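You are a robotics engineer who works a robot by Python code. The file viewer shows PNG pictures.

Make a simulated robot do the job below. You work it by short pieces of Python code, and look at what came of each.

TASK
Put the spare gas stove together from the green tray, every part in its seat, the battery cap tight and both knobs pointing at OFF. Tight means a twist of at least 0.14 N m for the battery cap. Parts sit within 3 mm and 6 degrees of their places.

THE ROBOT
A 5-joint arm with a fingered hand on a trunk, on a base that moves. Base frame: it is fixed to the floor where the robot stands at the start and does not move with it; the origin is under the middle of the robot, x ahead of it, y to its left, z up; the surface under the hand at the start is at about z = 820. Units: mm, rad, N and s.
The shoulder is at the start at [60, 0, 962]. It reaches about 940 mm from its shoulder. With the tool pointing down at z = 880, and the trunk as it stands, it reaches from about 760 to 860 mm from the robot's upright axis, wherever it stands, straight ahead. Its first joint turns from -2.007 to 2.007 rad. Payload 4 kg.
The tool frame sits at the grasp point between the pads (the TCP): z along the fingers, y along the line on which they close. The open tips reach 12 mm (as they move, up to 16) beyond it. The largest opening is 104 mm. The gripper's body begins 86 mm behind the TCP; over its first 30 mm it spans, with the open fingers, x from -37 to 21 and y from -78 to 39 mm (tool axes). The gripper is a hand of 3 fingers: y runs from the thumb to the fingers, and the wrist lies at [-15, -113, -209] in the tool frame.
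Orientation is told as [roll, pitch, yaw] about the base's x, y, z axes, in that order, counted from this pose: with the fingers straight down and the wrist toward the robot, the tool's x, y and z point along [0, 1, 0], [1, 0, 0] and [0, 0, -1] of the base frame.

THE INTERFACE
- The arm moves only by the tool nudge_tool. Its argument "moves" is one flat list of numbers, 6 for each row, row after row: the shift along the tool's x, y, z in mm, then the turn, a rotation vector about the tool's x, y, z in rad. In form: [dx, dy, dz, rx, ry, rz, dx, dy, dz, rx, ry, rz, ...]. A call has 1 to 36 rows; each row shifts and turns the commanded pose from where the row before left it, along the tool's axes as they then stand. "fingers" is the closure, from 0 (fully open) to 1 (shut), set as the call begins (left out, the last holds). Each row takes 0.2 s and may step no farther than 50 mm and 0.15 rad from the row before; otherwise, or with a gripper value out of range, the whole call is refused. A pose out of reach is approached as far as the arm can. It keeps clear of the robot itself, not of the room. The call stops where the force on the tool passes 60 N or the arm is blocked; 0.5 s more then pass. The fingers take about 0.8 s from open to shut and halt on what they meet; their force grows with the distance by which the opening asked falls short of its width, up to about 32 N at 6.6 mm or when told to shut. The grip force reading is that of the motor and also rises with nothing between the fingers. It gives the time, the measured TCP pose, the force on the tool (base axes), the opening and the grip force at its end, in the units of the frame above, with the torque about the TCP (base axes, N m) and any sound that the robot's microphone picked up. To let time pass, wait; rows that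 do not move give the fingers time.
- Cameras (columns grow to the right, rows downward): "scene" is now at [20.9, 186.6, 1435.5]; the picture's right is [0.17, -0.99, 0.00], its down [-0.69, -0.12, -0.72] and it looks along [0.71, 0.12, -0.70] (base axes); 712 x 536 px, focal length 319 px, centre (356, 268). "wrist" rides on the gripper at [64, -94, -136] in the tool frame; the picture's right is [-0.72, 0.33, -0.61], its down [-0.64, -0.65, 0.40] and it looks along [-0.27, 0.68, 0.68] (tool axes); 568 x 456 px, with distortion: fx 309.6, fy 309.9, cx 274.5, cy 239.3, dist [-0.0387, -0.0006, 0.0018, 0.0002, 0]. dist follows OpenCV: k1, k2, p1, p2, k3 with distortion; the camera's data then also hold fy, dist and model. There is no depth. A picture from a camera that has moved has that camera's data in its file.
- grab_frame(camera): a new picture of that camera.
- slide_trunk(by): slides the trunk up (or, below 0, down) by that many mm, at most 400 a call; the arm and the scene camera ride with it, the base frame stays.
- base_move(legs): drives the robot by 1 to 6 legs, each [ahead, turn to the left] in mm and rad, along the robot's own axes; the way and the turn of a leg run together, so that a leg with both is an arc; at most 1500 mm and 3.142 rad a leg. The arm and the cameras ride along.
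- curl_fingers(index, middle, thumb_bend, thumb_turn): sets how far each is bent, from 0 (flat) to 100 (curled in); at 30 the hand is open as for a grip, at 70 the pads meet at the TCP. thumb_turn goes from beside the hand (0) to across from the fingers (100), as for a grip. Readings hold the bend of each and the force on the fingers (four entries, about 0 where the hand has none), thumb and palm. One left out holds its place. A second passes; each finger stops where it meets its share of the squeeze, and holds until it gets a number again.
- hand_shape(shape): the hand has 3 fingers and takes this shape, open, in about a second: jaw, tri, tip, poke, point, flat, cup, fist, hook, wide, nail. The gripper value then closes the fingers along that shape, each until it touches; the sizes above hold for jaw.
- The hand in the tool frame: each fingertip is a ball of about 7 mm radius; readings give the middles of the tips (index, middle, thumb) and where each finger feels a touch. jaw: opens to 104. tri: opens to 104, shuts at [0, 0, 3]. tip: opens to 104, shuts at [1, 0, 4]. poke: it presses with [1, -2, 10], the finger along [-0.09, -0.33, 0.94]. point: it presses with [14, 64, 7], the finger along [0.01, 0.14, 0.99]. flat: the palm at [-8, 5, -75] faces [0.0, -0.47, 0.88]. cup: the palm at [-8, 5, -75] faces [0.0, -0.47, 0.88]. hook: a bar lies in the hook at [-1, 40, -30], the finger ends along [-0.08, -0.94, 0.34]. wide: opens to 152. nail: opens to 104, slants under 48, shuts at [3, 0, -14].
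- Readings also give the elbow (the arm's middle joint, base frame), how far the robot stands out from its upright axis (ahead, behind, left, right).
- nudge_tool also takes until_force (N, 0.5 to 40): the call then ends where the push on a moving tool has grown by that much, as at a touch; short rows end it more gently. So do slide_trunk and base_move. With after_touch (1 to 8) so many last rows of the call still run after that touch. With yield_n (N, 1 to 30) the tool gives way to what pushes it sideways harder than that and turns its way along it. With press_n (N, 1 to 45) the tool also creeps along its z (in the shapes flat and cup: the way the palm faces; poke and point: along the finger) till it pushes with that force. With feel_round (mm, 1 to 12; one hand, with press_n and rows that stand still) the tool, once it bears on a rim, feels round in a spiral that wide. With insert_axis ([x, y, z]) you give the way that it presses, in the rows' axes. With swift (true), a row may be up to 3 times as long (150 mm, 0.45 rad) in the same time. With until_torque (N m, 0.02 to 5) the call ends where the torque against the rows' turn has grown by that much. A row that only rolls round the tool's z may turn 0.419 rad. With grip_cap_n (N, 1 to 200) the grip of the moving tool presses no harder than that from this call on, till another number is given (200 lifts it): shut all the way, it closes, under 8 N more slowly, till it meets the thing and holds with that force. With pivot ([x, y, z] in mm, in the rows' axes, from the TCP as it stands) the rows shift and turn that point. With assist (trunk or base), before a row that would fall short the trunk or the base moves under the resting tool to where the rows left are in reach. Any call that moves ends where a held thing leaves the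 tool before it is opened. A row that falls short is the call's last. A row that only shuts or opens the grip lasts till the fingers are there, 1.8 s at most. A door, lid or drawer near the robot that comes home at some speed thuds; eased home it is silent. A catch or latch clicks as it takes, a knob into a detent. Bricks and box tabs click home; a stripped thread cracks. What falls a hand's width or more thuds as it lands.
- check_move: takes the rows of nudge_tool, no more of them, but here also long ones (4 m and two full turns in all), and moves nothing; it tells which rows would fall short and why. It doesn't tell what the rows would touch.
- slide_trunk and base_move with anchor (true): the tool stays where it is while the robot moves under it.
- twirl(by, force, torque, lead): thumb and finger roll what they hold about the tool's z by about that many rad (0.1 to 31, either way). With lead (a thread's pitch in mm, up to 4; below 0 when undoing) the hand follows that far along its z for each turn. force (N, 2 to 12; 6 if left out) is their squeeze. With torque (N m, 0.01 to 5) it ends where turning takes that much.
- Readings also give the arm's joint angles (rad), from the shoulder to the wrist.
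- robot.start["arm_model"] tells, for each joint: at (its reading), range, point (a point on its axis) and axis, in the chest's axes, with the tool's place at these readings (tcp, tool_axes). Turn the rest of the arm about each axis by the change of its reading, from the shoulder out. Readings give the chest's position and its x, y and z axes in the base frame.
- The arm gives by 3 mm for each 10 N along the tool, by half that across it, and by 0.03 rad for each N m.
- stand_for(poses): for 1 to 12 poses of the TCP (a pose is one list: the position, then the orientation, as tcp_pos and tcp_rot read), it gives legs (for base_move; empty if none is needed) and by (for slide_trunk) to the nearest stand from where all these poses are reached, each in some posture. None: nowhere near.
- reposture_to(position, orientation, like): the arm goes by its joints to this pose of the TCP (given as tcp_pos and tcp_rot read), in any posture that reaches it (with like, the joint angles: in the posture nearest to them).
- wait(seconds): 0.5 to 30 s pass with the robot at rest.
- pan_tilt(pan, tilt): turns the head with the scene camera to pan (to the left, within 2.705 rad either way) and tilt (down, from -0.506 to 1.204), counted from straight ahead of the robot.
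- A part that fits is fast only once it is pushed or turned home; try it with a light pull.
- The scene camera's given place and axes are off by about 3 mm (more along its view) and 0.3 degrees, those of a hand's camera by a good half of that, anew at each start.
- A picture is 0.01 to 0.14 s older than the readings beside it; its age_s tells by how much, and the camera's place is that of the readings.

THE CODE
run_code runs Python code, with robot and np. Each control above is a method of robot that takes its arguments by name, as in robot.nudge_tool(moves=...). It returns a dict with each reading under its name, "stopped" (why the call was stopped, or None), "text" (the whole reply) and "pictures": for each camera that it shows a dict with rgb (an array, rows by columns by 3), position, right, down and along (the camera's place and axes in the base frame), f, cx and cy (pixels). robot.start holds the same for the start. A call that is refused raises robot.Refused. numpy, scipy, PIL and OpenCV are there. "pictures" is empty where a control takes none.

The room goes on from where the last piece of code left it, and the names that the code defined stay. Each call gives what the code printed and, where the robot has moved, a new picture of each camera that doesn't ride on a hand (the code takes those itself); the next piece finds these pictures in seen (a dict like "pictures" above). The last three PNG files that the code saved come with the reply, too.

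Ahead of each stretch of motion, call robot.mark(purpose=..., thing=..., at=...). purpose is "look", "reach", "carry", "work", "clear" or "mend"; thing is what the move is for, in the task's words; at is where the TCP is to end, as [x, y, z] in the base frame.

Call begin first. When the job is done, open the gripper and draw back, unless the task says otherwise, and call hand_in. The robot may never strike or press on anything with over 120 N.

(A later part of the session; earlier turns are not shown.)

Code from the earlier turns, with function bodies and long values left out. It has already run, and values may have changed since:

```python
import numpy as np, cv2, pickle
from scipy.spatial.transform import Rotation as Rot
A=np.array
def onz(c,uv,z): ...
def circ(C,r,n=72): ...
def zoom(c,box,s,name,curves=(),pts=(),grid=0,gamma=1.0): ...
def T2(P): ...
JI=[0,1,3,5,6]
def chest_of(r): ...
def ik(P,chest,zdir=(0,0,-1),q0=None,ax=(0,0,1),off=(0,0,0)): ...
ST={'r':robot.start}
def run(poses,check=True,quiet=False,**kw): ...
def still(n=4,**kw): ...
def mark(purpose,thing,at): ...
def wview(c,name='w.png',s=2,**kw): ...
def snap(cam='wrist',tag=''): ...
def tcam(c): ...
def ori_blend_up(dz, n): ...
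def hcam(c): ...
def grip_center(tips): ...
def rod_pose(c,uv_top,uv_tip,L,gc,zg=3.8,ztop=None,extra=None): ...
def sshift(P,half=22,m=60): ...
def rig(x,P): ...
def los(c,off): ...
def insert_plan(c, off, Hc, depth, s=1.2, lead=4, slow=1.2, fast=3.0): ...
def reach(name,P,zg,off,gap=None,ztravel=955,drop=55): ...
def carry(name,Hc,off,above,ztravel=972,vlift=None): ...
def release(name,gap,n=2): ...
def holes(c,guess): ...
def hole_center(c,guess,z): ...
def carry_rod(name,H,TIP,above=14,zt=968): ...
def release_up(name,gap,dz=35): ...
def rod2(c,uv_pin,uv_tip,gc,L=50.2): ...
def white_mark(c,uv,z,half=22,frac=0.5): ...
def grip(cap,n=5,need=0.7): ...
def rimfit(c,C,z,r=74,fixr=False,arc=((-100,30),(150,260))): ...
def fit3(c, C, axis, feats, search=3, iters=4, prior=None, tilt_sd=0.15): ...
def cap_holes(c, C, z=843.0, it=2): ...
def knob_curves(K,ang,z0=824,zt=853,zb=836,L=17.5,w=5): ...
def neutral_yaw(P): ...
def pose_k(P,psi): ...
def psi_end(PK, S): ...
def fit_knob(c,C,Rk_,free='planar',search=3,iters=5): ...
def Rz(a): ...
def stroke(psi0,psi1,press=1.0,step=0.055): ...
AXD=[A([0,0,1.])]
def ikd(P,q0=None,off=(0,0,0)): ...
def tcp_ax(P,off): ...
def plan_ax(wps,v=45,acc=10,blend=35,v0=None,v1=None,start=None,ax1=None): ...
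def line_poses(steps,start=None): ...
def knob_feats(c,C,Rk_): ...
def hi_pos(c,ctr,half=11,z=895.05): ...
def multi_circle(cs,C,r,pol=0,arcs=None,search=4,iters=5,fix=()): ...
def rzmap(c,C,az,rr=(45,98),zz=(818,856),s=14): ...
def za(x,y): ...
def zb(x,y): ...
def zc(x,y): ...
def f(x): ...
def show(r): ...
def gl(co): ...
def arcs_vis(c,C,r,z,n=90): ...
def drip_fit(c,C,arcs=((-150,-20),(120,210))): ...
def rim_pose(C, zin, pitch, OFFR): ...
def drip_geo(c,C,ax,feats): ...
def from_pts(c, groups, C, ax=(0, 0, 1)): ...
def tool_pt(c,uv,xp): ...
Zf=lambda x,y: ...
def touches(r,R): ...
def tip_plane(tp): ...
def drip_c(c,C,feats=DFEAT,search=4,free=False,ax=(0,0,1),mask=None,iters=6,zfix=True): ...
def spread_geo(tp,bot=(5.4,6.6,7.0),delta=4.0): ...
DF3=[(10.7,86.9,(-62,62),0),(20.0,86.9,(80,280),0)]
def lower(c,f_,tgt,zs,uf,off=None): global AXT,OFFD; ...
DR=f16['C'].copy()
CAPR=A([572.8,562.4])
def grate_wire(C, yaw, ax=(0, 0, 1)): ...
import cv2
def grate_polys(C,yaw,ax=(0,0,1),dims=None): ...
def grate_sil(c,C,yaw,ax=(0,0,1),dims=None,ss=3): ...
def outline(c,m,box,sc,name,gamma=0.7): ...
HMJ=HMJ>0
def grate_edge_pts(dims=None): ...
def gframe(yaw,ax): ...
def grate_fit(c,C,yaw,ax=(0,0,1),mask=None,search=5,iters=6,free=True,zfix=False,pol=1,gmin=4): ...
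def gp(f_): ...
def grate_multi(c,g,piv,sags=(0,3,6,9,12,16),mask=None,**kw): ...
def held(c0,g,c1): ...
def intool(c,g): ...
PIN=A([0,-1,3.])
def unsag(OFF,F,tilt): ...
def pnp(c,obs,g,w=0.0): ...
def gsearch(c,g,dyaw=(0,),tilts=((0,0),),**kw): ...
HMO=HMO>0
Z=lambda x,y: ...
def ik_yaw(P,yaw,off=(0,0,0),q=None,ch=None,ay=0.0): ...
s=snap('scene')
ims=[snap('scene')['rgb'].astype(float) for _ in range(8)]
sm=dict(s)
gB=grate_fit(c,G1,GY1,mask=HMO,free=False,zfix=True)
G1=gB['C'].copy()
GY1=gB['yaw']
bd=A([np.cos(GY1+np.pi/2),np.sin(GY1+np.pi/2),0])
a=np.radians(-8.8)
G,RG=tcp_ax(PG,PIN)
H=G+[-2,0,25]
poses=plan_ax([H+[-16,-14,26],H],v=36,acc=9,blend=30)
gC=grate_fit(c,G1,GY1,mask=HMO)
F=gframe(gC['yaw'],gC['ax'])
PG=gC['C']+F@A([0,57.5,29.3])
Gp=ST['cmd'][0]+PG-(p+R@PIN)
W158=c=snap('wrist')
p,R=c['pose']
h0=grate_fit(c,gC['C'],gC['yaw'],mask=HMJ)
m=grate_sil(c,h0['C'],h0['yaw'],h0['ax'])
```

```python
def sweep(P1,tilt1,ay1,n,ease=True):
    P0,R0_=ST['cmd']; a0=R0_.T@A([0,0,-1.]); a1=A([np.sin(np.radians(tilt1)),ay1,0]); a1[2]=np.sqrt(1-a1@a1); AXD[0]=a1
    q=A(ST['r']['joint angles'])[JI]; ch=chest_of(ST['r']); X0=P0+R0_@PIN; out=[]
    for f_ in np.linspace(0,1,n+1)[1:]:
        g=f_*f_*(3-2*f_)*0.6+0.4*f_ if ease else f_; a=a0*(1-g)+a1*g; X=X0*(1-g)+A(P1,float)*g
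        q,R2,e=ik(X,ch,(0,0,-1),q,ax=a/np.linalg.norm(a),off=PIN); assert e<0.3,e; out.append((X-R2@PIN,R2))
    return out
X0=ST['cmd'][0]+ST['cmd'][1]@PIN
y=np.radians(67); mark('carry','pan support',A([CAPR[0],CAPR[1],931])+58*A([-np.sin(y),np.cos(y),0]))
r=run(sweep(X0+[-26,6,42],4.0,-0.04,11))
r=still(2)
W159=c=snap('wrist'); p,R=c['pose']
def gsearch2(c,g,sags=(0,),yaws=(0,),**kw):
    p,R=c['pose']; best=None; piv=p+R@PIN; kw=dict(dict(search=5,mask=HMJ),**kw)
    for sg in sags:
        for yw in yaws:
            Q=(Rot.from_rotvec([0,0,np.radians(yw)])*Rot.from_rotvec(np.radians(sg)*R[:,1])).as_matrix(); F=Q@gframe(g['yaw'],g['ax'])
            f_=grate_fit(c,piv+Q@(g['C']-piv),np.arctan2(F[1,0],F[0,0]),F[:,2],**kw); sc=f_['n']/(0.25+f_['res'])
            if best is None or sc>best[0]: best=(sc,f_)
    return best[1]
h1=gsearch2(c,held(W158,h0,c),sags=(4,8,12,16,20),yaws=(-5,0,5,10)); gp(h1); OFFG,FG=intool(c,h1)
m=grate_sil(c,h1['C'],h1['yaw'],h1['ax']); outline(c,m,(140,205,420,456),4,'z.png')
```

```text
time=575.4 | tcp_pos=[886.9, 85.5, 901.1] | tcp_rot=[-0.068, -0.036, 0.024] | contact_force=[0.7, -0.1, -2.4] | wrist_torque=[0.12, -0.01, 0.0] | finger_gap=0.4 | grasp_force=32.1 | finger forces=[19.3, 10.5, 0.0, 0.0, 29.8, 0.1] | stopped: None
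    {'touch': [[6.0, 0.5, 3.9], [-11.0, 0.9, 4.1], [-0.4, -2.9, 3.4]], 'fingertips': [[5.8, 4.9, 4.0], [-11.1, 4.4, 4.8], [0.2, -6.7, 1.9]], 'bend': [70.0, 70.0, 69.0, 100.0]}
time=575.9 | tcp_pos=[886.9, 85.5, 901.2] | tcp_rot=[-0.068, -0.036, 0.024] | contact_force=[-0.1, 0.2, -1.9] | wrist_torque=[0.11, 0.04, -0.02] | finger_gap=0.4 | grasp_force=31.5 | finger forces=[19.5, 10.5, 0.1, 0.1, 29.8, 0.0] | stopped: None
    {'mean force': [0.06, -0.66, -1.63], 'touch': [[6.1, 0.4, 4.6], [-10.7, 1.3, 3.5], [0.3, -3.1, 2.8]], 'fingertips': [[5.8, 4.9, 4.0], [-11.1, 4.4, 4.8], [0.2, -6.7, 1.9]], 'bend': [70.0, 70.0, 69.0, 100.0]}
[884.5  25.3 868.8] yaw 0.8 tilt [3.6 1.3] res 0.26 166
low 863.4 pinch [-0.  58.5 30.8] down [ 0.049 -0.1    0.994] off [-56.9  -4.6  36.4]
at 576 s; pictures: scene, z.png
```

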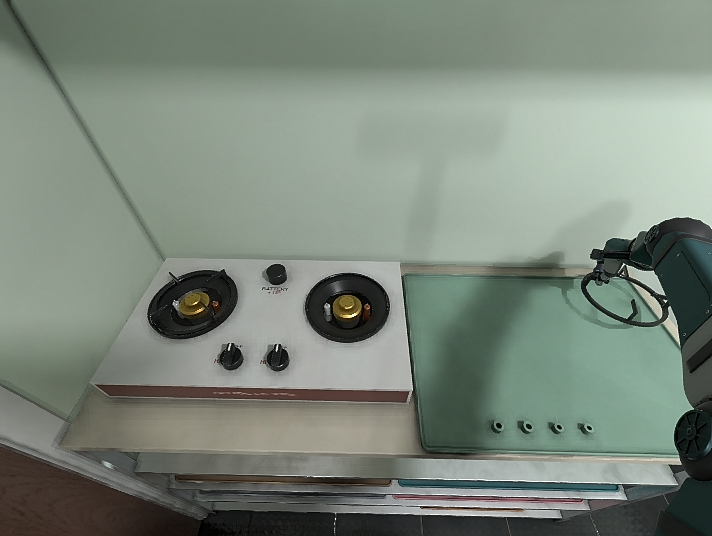

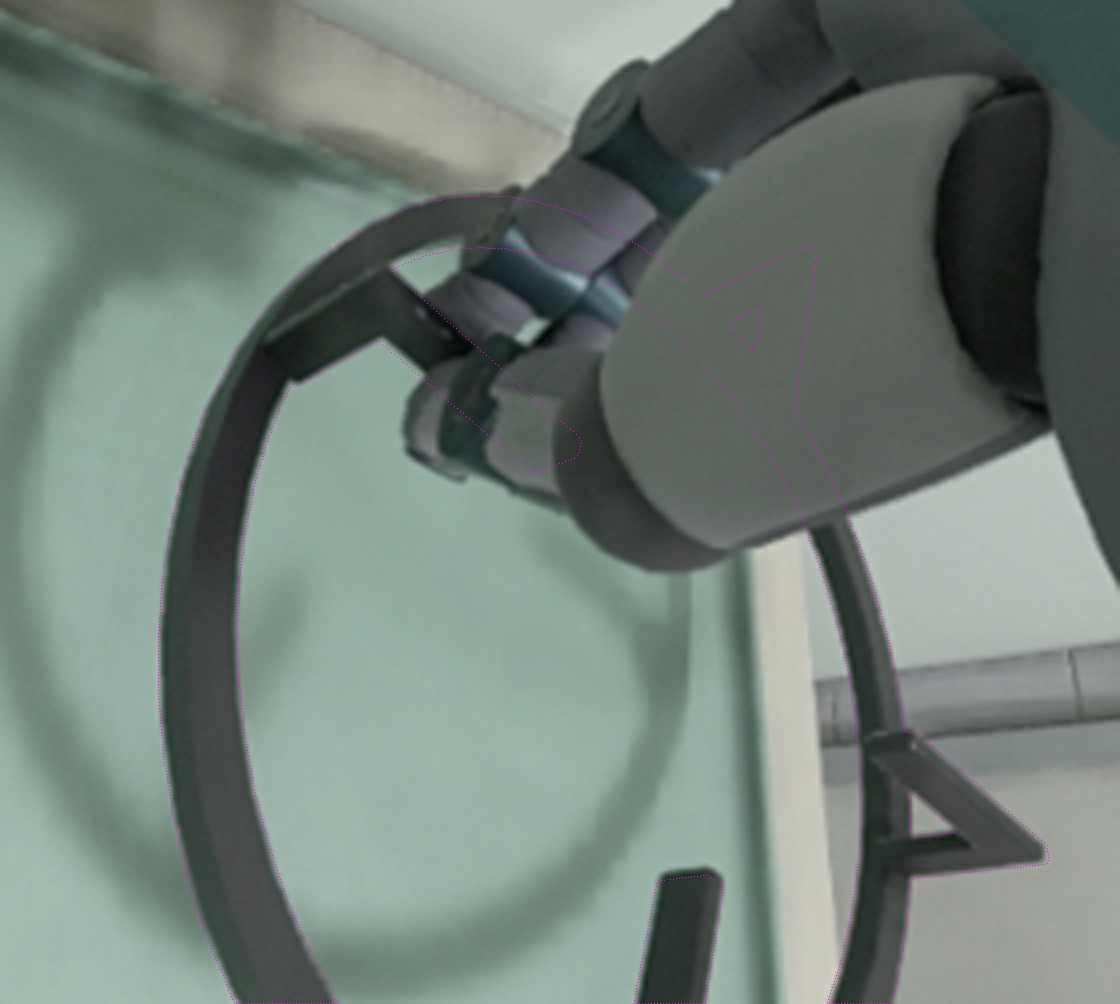

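```python
a=np.radians(9.0); AXD[0]=A([np.sin(a),-0.09,0]); AXD[0][2]=np.sqrt(1-AXD[0]@AXD[0])
y=np.radians(60); PH=A([CAPR[0],CAPR[1],990])+58*A([-np.sin(y),np.cos(y),0])
H,RH=tcp_ax(PH,PIN); print(H,np.degrees(np.arctan2(RH[1,1],RH[0,1])))
P=ST['cmd'][0].copy()
poses=plan_ax([A([790,215,998]),H+[28,-38,8],H],v=27,acc=4,blend=70)
for P_,R_ in poses: print(np.round(T2(P_+R_@OFFG)),round(P_[2]),end='; ')
r=run(poses)
r=still(2)
W160=c=snap('wrist'); p,R=c['pose']
wview(c,gamma=0.6,curves=grate_wire(*[held(W159,h1,c)[k] for k in ('C','yaw','ax')]))
```

```text
[522.532 592.267 993.041] 59.64364110858893
[ 810. -353.] 903; [ 809. -347.] 907; [ 807. -337.] 914; [ 806. -324.] 922; [ 804. -308.] 932; [ 801. -289.] 944; [ 799. -267.] 957; [ 796. -245.] 971; [ 793. -222.] 982; [ 791. -197.] 990; [ 789. -172.] 995; [ 786. -146.] 998; [ 784. -120.] 999; [783. -94.] 999; [781. -68.] 999; [779. -42.] 999; [777. -15.] 999; [776.  11.] 1000; [774.  38.] 1000; [772.  65.] 1000; [771.  92.] 1000; [769. 119.] 1000; [768. 146.] 1001; [766. 174.] 1000; [764. 198.] 1000; [763. 219.] 999; [761. 235.] 997; [760. 247.] 995; [759. 255.] 994; [759. 259.] 993; time=583.0 | tcp_pos=[522.7, 591.0, 993.5] | tcp_rot=[-0.158, -0.092, 1.04] | contact_force=[0.0, -1.4, -2.0] | wrist_torque=[0.04, 0.1, -0.01] | finger_gap=0.4 | grasp_force=32.1 | finger forces=[20.1, 9.8, 0.0, 0.0, 30.0, 0.0] | stopped: None
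    {'touch': [[5.3, 0.1, 4.2], [-11.3, 1.3, 3.3], [0.4, -2.9, 2.8]], 'fingertips': [[4.7, 4.8, 3.9], [-11.1, 4.4, 4.8], [0.3, -6.5, 2.6]], 'bend': [70.0, 70.0, 70.0, 100.0]}
time=583.5 | tcp_pos=[522.6, 590.9, 993.4] | tcp_rot=[-0.158, -0.092, 1.04] | contact_force=[-0.5, -0.7, -2.2] | wrist_torque=[0.05, 0.08, 0.0] | finger_gap=0.4 | grasp_force=32.1 | finger forces=[20.3, 9.8, 0.0, 0.0, 30.0, 0.0] | stopped: None
    {'mean force': [0.33, 0.04, -1.78], 'touch': [[6.1, 0.6, 4.5], [-11.3, 0.8, 3.8], [0.1, -2.2, 2.9]], 'fingertips': [[4.7, 4.8, 3.9], [-11.1, 4.4, 4.8], [0.3, -6.5, 2.6]], 'bend': [70.0, 70.0, 70.0, 100.0]}
at 584 s; pictures: scene, w.png
```

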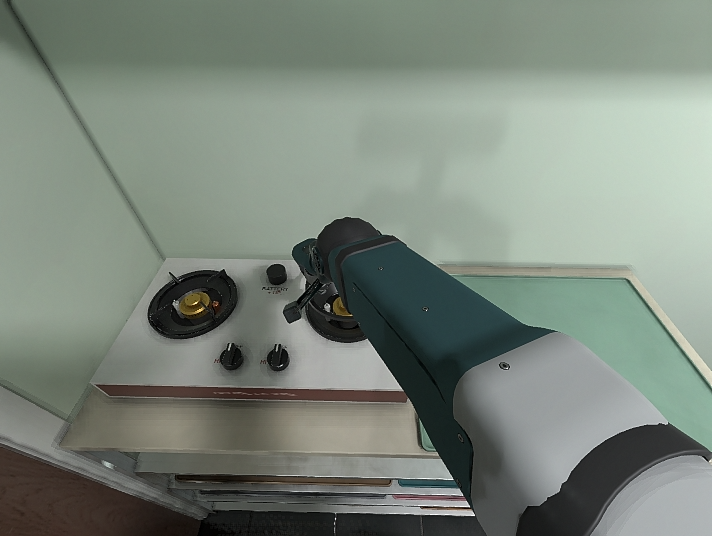

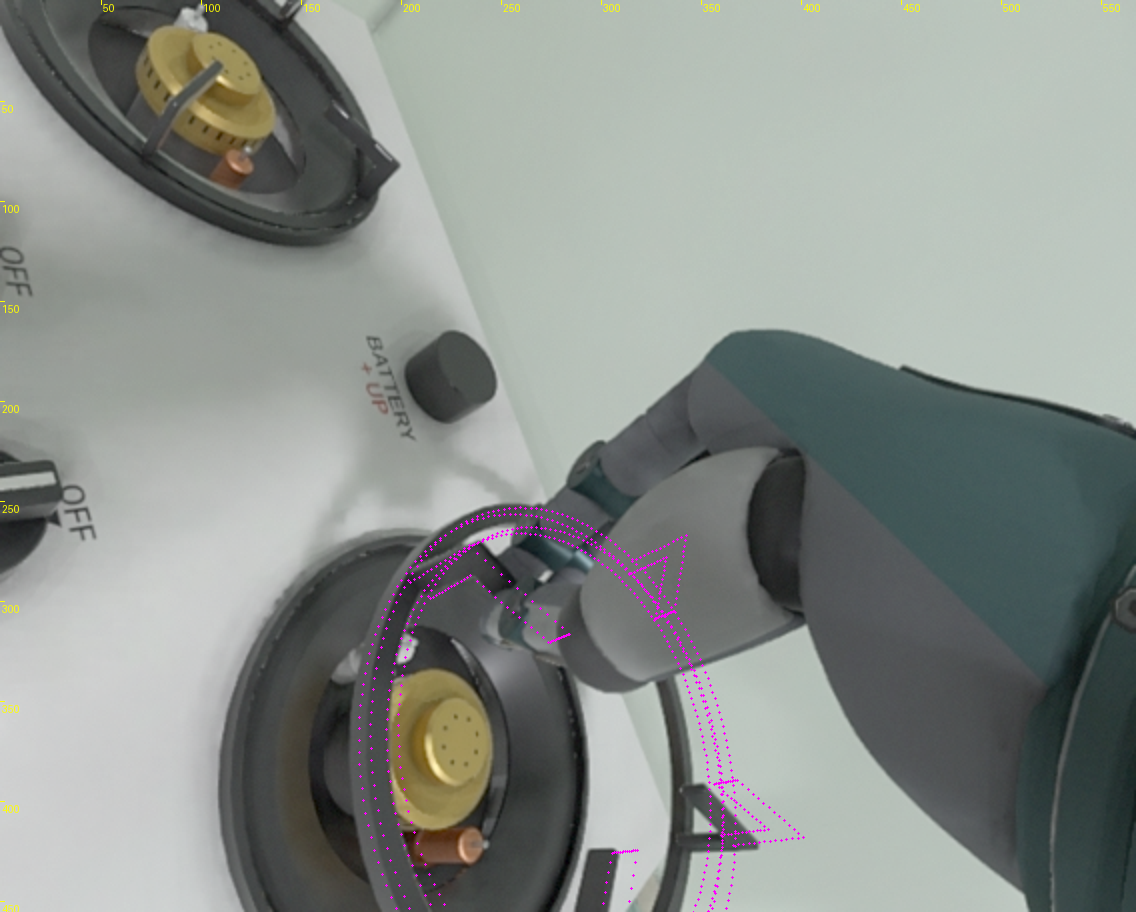

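```python
h2=gsearch2(c,held(W159,h1,c),sags=(3,6,9,12),yaws=(-6,-3,0,3),pol=0,search=4,gmin=3); gp(h2); OFFG,FG=intool(c,h2)
m=grate_sil(c,h2['C'],h2['yaw'],h2['ax']); outline(c,m,(100,230,390,456),4,'z.png',gamma=0.6)
MG=HMJ|(cv2.dilate((m>0.1).astype(np.uint8),np.ones((7,7),np.uint8))>0)
fd=drip_c(c,[572.3,561,884.6],feats=DF3,mask=MG,free=False,zfix=False,search=4); print(fd['C'],fd['res'])
for z in (908,909,910): Cc,rr=cap_holes(c,CAPR,z); print(Cc,rr.mean())
print(c['dread'])
for tl in (None,10,12,14):
    O_,F_=(OFFG,FG) if tl is None else unsag(OFFG,FG,tl)
    AXD[0]=-F_[:,2]; G,R2=tcp_ax([*CAPR,898],O_); F=R2@F_; print(tl,np.round(-F_[:,2],3),G,'yaw',np.degrees(np.arctan2(F[1,0],F[0,0])))
```

```text
[572.1 560.1 958.3] yaw 57.5 tilt [0.8 0.3] res 0.27 178
low 957.0 pinch [-0.6 58.5 31.4] down [ 0.167 -0.102  0.981] off [-52.5  -5.8  43.4]
[571.906 562.355 883.786] 0.108439206321568
[572.483 563.248 908.   ] 9.111158871001457
[571.606 563.145 909.   ] 9.065624743534745
[570.729 563.042 910.   ] 9.020090616068018
[-0.888  0.036 -0.428]
None [ 0.167 -0.102  0.981] [522.652 593.605 932.404] yaw 58.14838320252283
10 [ 0.173 -0.102  0.98 ] [522.423 593.267 932.401] yaw 58.54383917269406
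12 [ 0.207 -0.102  0.973] [521.109 591.224 932.381] yaw 60.89347660278276
14 [ 0.241 -0.102  0.965] [519.907 589.18  932.358] yaw 63.182970689498575
at 584 s; pictures: z.png
```

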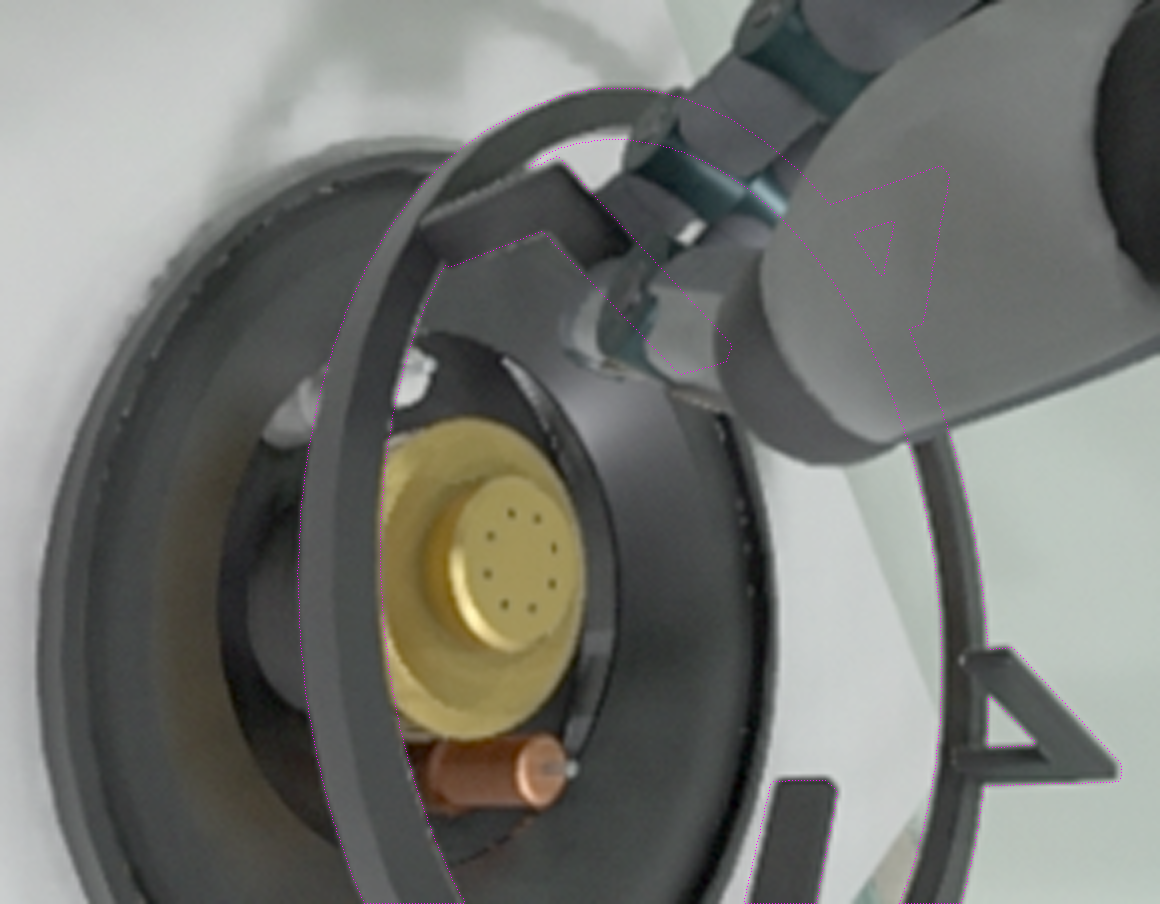

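```python
TG=A([571.9,562.5])
O_,F_=unsag(OFFG,FG,17.0); AXD[0]=-F_[:,2]; G,R2=tcp_ax([*TG,913.6],O_); F=R2@F_; print(G,'yaw',np.degrees(np.arctan2(F[1,0],F[0,0])))
corr=ST['cmd'][0]-p
X1=G+R2@PIN+corr
r=run(sweep(X1,17.0,-0.10,11))
r=still(2)
W161=c=snap('wrist'); p,R=c['pose']
h3=gsearch2(c,held(W160,h2,c),sags=(0,3,6,9,13),yaws=(-12,-8,-4,0,3),pol=0,search=3.5,gmin=2); gp(h3); OFFG,FG=intool(c,h3)
m=grate_sil(c,h3['C'],h3['yaw'],h3['ax']); outline(c,m,(120,210,410,456),4,'z.png',gamma=0.55)
MG=HMJ|(cv2.dilate((m>0.1).astype(np.uint8),np.ones((5,5),np.uint8))>0)
fd=drip_c(c,[571.9,562.4,883.8],feats=DF3,mask=MG,free=False,zfix=True,search=3); print(fd['C'],fd['res'])
for z in (908,909,910): Cc,rr=cap_holes(c,CAPR,z); print(Cc,rr.mean())
print(c['dread'])
```

```text
[517.382 586.177 947.916] yaw 66.56041984077862
time=586.0 | tcp_pos=[516.1, 586.6, 947.6] | tcp_rot=[-0.294, -0.098, 1.199] | contact_force=[-1.0, -0.5, -1.4] | wrist_torque=[0.02, 0.1, 0.01] | finger_gap=0.4 | grasp_force=32.0 | finger forces=[20.4, 9.6, 0.0, 0.1, 29.9, 0.1] | stopped: None
    {'touch': [[6.2, 0.9, 4.3], [-11.2, 0.7, 3.5], [0.1, -3.3, 2.2]], 'fingertips': [[4.7, 4.8, 3.9], [-11.1, 4.4, 4.8], [0.3, -6.5, 2.6]], 'bend': [70.0, 70.0, 70.0, 100.0]}
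time=586.5 | tcp_pos=[516.0, 586.6, 947.7] | tcp_rot=[-0.294, -0.098, 1.199] | contact_force=[0.7, -0.1, -1.5] | wrist_torque=[0.05, 0.1, -0.01] | finger_gap=0.4 | grasp_force=32.5 | finger forces=[20.2, 9.8, 0.1, 0.0, 30.0, 0.1] | stopped: None
    {'mean force': [-0.25, 0.09, -1.83], 'touch': [[6.4, 0.9, 3.4], [-11.2, 0.9, 2.9], [0.0, -2.6, 3.4]], 'fingertips': [[4.7, 4.8, 3.9], [-11.1, 4.4, 4.8], [0.3, -6.5, 2.6]], 'bend': [70.0, 70.0, 70.0, 100.0]}
[573.2 560.6 919.6] yaw 66.0 tilt [-4.9  2.2] res 0.25 169
low 911.9 pinch [ 0.  58.1 30.5] down [ 0.2   -0.104  0.974] off [-50.9  -6.5  44.1]
[572.964 562.224 883.801] 0.12790704218477417
[574.781 563.528 908.   ] 9.13812449911051
[573.44  563.243 909.   ] 9.07323446560816
[572.099 562.958 910.   ] 9.008344432105773
[-0.004 -0.086  0.597]
at 587 s; pictures: scene, z.png
```

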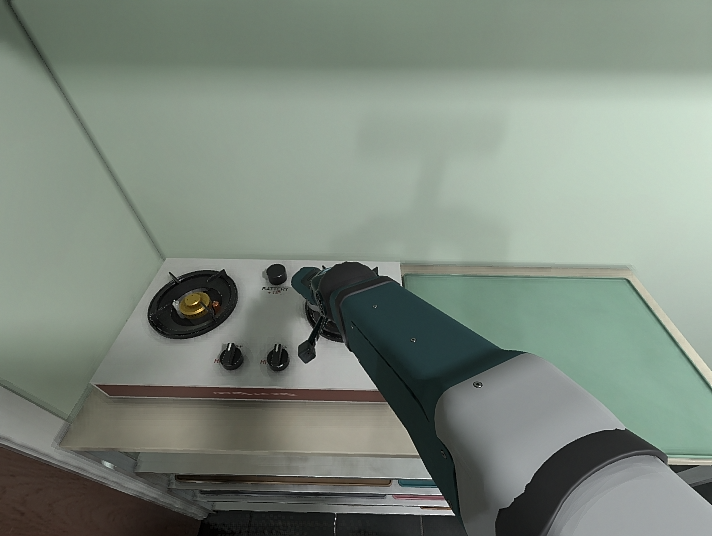

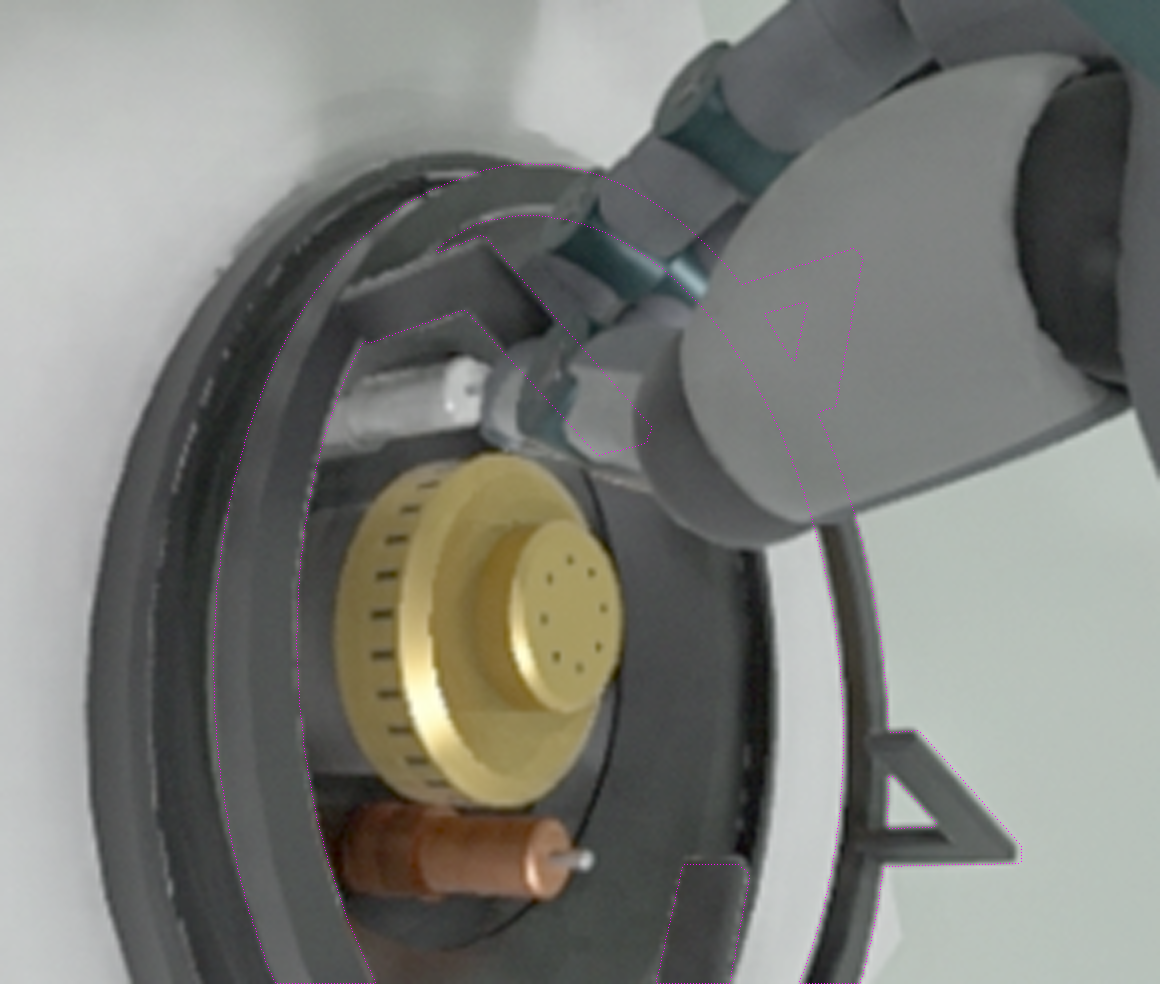

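```python
P=ST['cmd'][0].copy(); d=A([1.2,1.0,0])
r=run(line_poses([(P+d+[0,0,-4],2.2),(P+d+[0,0,-11],1.8),(P+d+[0,0,-17],1.2)]),until_force=3.0)
print(ST['cmd'][0]-P)
W162=c=snap('wrist'); p,R=c['pose']
h4=gsearch2(c,held(W161,h3,c),sags=(0,2,4,6),yaws=(-4,-2,0,2,4),pol=0,search=3,gmin=2); gp(h4); intool(c,h4)
m=grate_sil(c,h4['C'],h4['yaw'],h4['ax']); outline(c,m,(130,200,420,456),4,'z.png',gamma=0.55)
MG=HMJ|(cv2.dilate((m>0.1).astype(np.uint8),np.ones((5,5),np.uint8))>0)
fd=drip_c(c,[572.9,562.3,883.8],feats=DF3,mask=MG,free=False,zfix=True,search=3); print(fd['C'],fd['res'],c['dread'])
```

```text
time=588.9 | tcp_pos=[518.3, 586.4, 932.7] | tcp_rot=[-0.294, -0.1, 1.198] | contact_force=[0.3, -0.2, 0.8] | wrist_torque=[0.08, 0.12, 0.0] | finger_gap=0.4 | grasp_force=32.6 | finger forces=[21.0, 9.8, 0.1, 0.1, 30.3, 0.0] | stopped: None
    {'touch': [[5.3, 0.9, 4.3], [-11.4, 1.1, 2.7], [0.1, -3.2, 2.6]], 'fingertips': [[4.7, 4.8, 3.9], [-11.1, 4.4, 4.8], [0.3, -6.5, 2.6]], 'bend': [70.0, 70.0, 70.0, 100.0]}
   aim [518.34 587.29 930.92] [-0.298 -0.1    1.202]  meas-aim [-0.04 -0.89  1.78]  aim-tracked [ 0.04 -0.07  0.23]
[  1.242   0.935 -16.766]
[571.  561.8 898.7] yaw 66.4 tilt [0.2 0.1] res 0.33 144
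low 898.3 pinch [ 1.2 57.5 29.9] down [ 0.294 -0.102  0.95 ] off [-46.1  -7.7  48. ]
[572.525 562.176 883.8  ] 0.08955029712469473 [-1.017 -0.517 -1.67 ]
at 589 s; pictures: scene, z.png
```

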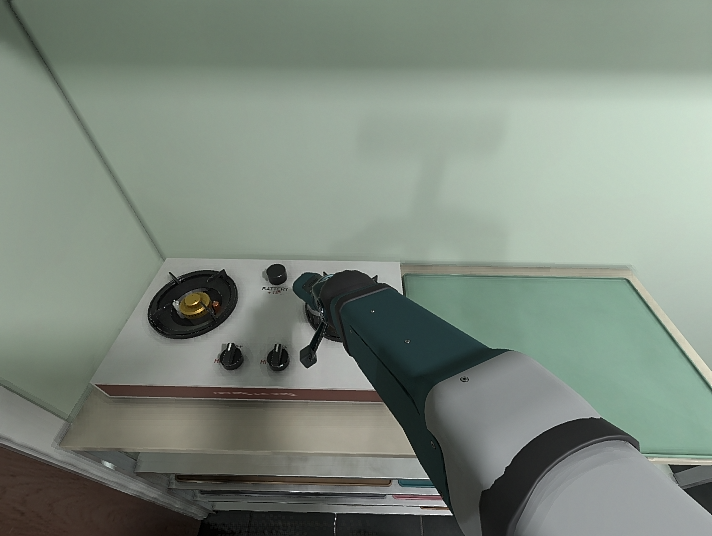

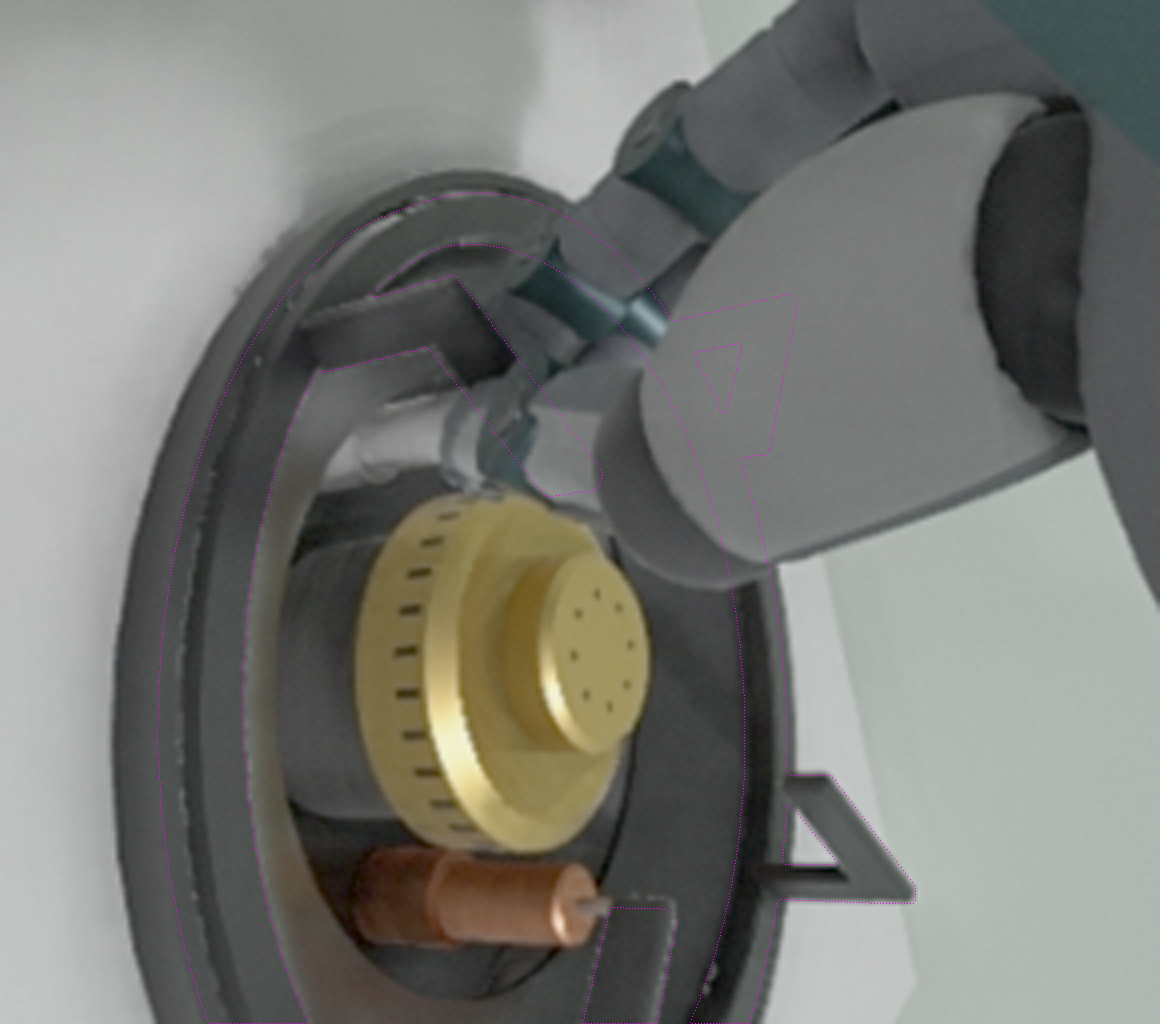

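```python
P=ST['cmd'][0].copy()
X0=P+ST['cmd'][1]@PIN
E=X0+[26,-30,58]
mark('clear','pan support',E+[0,0,3])
r=still(2,fingers=0.85)
AXD[0]=A([0.15,-0.05,0.987])
G,_=tcp_ax(E,PIN)
r=run(plan_ax([P+[-1,0,24],G],v=22,acc=7,blend=14),fingers=0.6)
print(ST['cmd'][0]-G)
W163=c=snap('wrist'); p,R=c['pose']; print(c['dread'])
wview(c,gamma=0.6)
```

```text
time=590.9 | tcp_pos=[518.3, 586.1, 930.9] | tcp_rot=[-0.296, -0.1, 1.201] | contact_force=[-0.6, 0.5, -1.3] | wrist_torque=[0.0, 0.0, 0.02] | finger_gap=23.0 | grasp_force=0.0 | finger forces=[0.1, 0.0, 0.0, 0.0, 0.0, 0.1] | stopped: None
    {'mean force': [0.07, 0.17, 0.52], 'fingertips': [[5.3, 17.9, 3.8], [-10.8, 18.2, 3.2], [-0.4, -19.9, 3.3]], 'bend': [61.0, 61.0, 62.0, 100.0]}
time=592.6 | tcp_pos=[545.6, 556.6, 989.3] | tcp_rot=[-0.15, -0.048, 0.974] | contact_force=[1.3, 0.3, -0.4] | wrist_torque=[0.03, -0.02, 0.0] | finger_gap=60.8 | grasp_force=0.0 | finger forces=[0.0, 0.0, 0.0, 0.0, 0.0, 0.0] | stopped: None
    {'fingertips': [[5.9, 37.3, 4.0], [-11.2, 36.6, 4.0], [0.1, -37.1, 3.3]], 'bend': [47.0, 47.0, 47.0, 100.0]}
[0. 0. 0.]
[ 0.449 -1.238  0.033]
at 593 s; pictures: scene, w.png
```

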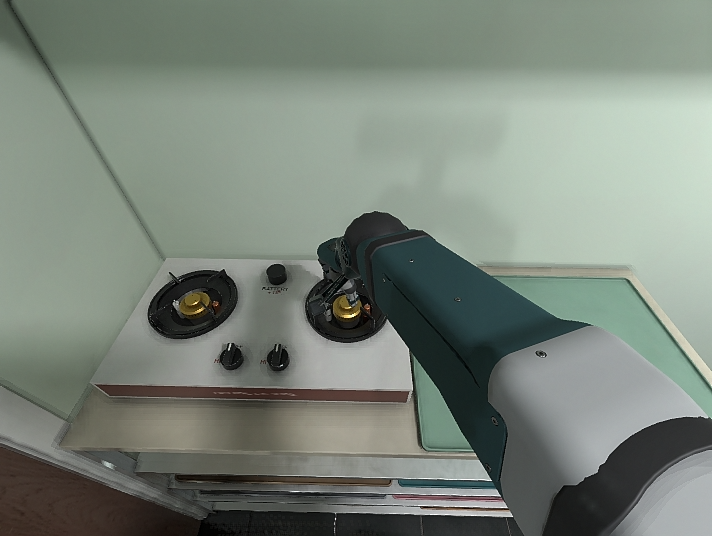

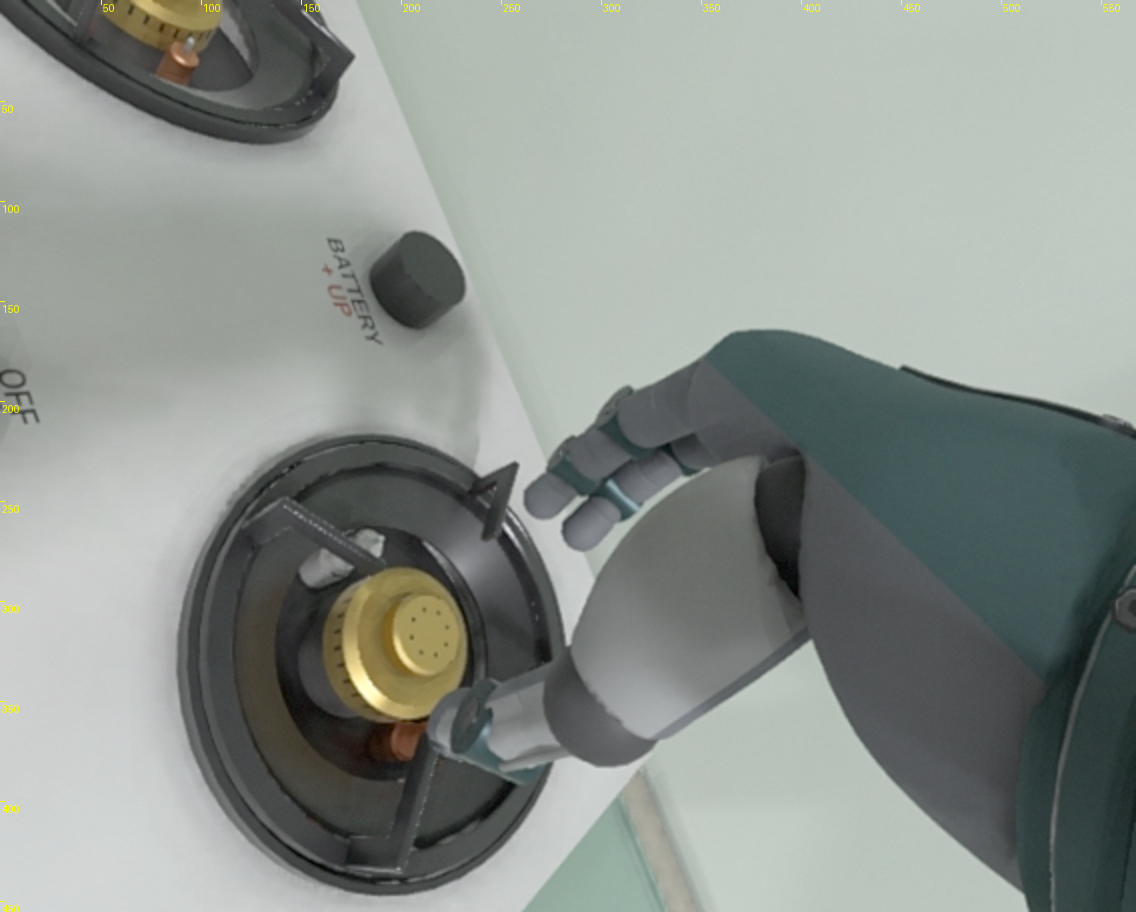

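```python
def avg(cam,n=6):
    cs=[snap(cam) for _ in range(n)]; c_=cs[0]; c_['rgb']=np.mean([k['rgb'].astype(float) for k in cs],0).round().astype(np.uint8)
    for k in list(c_):
        if k.startswith('_'): c_.pop(k)
    return c_
W163=c=avg('wrist')
HM6=np.zeros((456,568),np.uint8)
cv2.fillPoly(HM6,[A([(210,365),(218,343),(245,336),(282,320),(290,290),(280,275),(260,258),(260,240),(280,218),(305,192),(335,186),(358,160),(568,160),(568,456),(518,456),(402,326),(330,372),(312,386),(276,386),(262,395),(217,380)],np.int32)],1); HM6=HM6>0
best=None
for yw in (64,66,68,70):
    f_=grate_fit(c,[572,562,897.5],np.radians(yw),mask=HM6,search=2.5,pol=0,gmin=2); gp(f_)
    if best is None or f_['n']/(0.25+f_['res'])>best[0]: best=(f_['n']/(0.25+f_['res']),f_)
h5=best[1]
fd=drip_c(c,[572.5,562,884.2],feats=DF3,mask=HM6,free=True,zfix=False,search=3); print('drip',fd['C'],fd['tilt'],fd['res'])
for z in (908,909,910): Cc,rr=cap_holes(c,CAPR,z); print(Cc,rr.mean())
m=grate_sil(c,h5['C'],h5['yaw'],h5['ax']); outline(c,m,(80,205,310,456),5,'z.png',gamma=0.5)
```

```text
[571.7 562.1 897.8] yaw 66.2 tilt [ 2.3 -1.1] res 0.38 252
[571.7 562.  898. ] yaw 66.2 tilt [ 2.1 -0.9] res 0.38 251
[571.8 562.2 897.7] yaw 66.4 tilt [ 2.2 -1.3] res 0.38 238
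[571.2 561.8 899.2] yaw 70.0 tilt [ 2.7 -0.7] res 0.42 204
drip [571.858 561.63  885.027] [ 0.265 -0.184] 0.0932465117017058
[573.022 563.165 908.   ] 9.075583229839681
[572.256 562.947 909.   ] 9.030358069929076
[571.49  562.729 910.   ] 8.98513291001846
at 593 s; pictures: z.png
```

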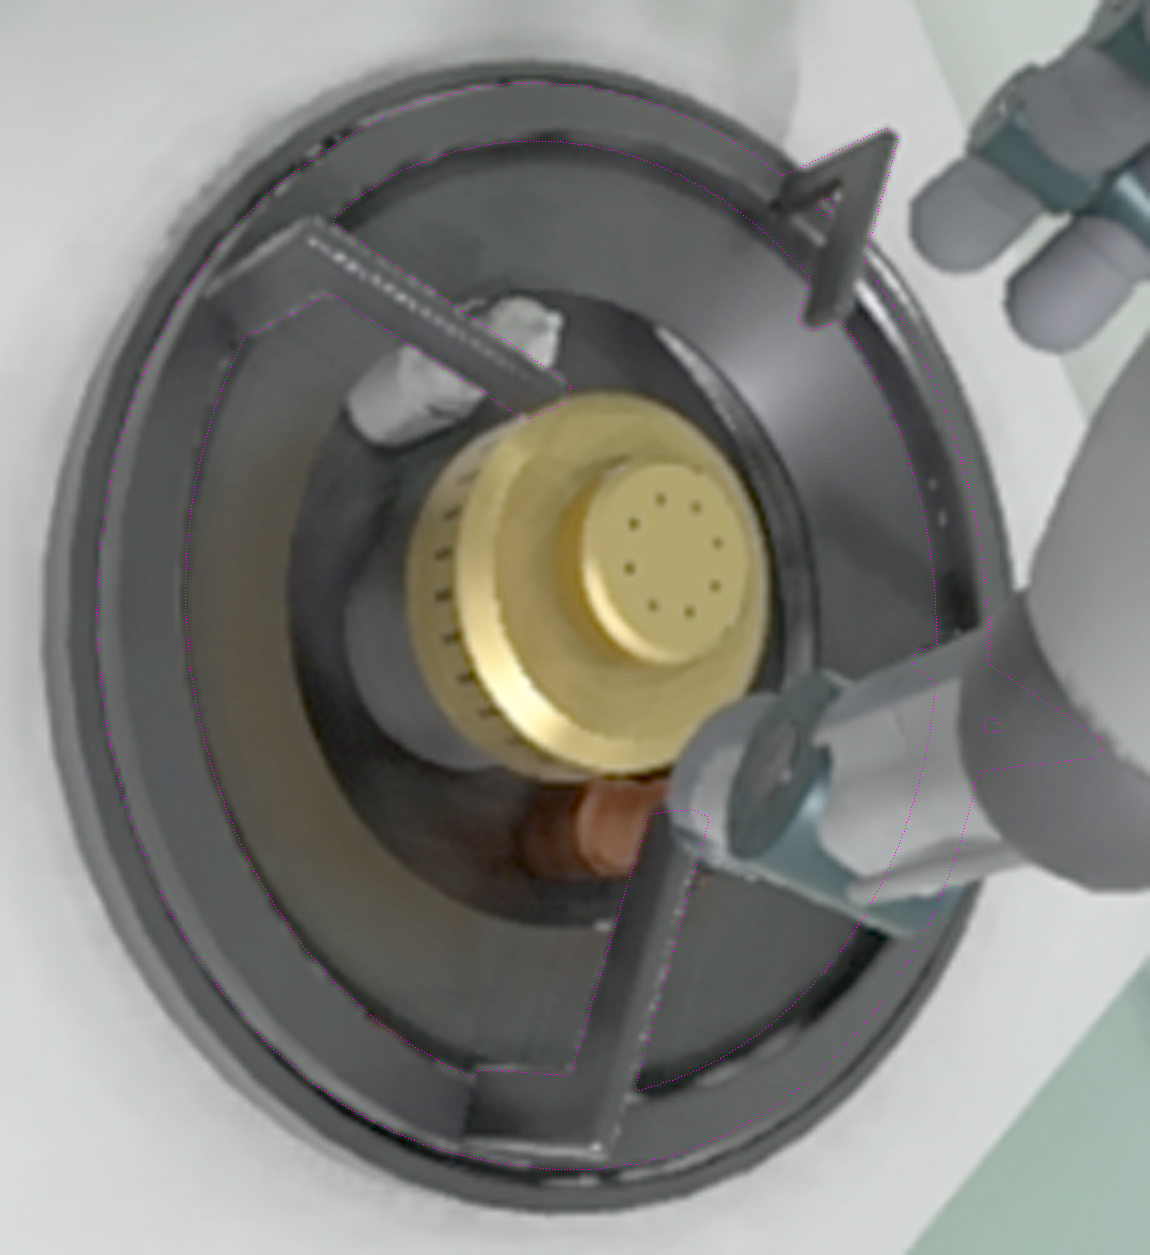

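```python
Z=lambda x,y:(80+(x+.5)/5-0.5,205+(y+.5)/5-0.5)
zoom(c,(110,238,200,295),12,'z.png',gamma=0.5)
zoom(c,(160,360,235,445),12,'z2.png',gamma=0.5)
best=[]
for tl in ((0,0),(2.2,-1.2)):
    axx=A([np.tan(np.radians(tl[0])),np.tan(np.radians(tl[1])),1])
    f_=grate_fit(c,[572,562,898],np.radians(66.3),axx,mask=HM6,search=1.5,pol=0,gmin=2,free=False); gp(f_); best.append(f_)
f_=best[0]; F=gframe(f_['yaw'],f_['ax']); t=np.radians(np.arange(0,360,3.)); U=np.c_[np.cos(t),np.sin(t),0*t]
zoom(c,(80,205,310,456),5,'z3.png',gamma=0.5,curves=[f_['C']+(r_*U+[0,0,6])@F.T for r_ in (74,82)]+grate_wire(f_['C'],f_['yaw'],f_['ax'])[4:])
```

```text
[571.9 561.8 899.9] yaw 65.9 tilt [ 0. -0.] res 0.36 245
[571.7 562.1 897.9] yaw 66.2 tilt [ 2.2 -1.2] res 0.38 252
at 593 s; pictures: z.png, z2.png, z3.png
```

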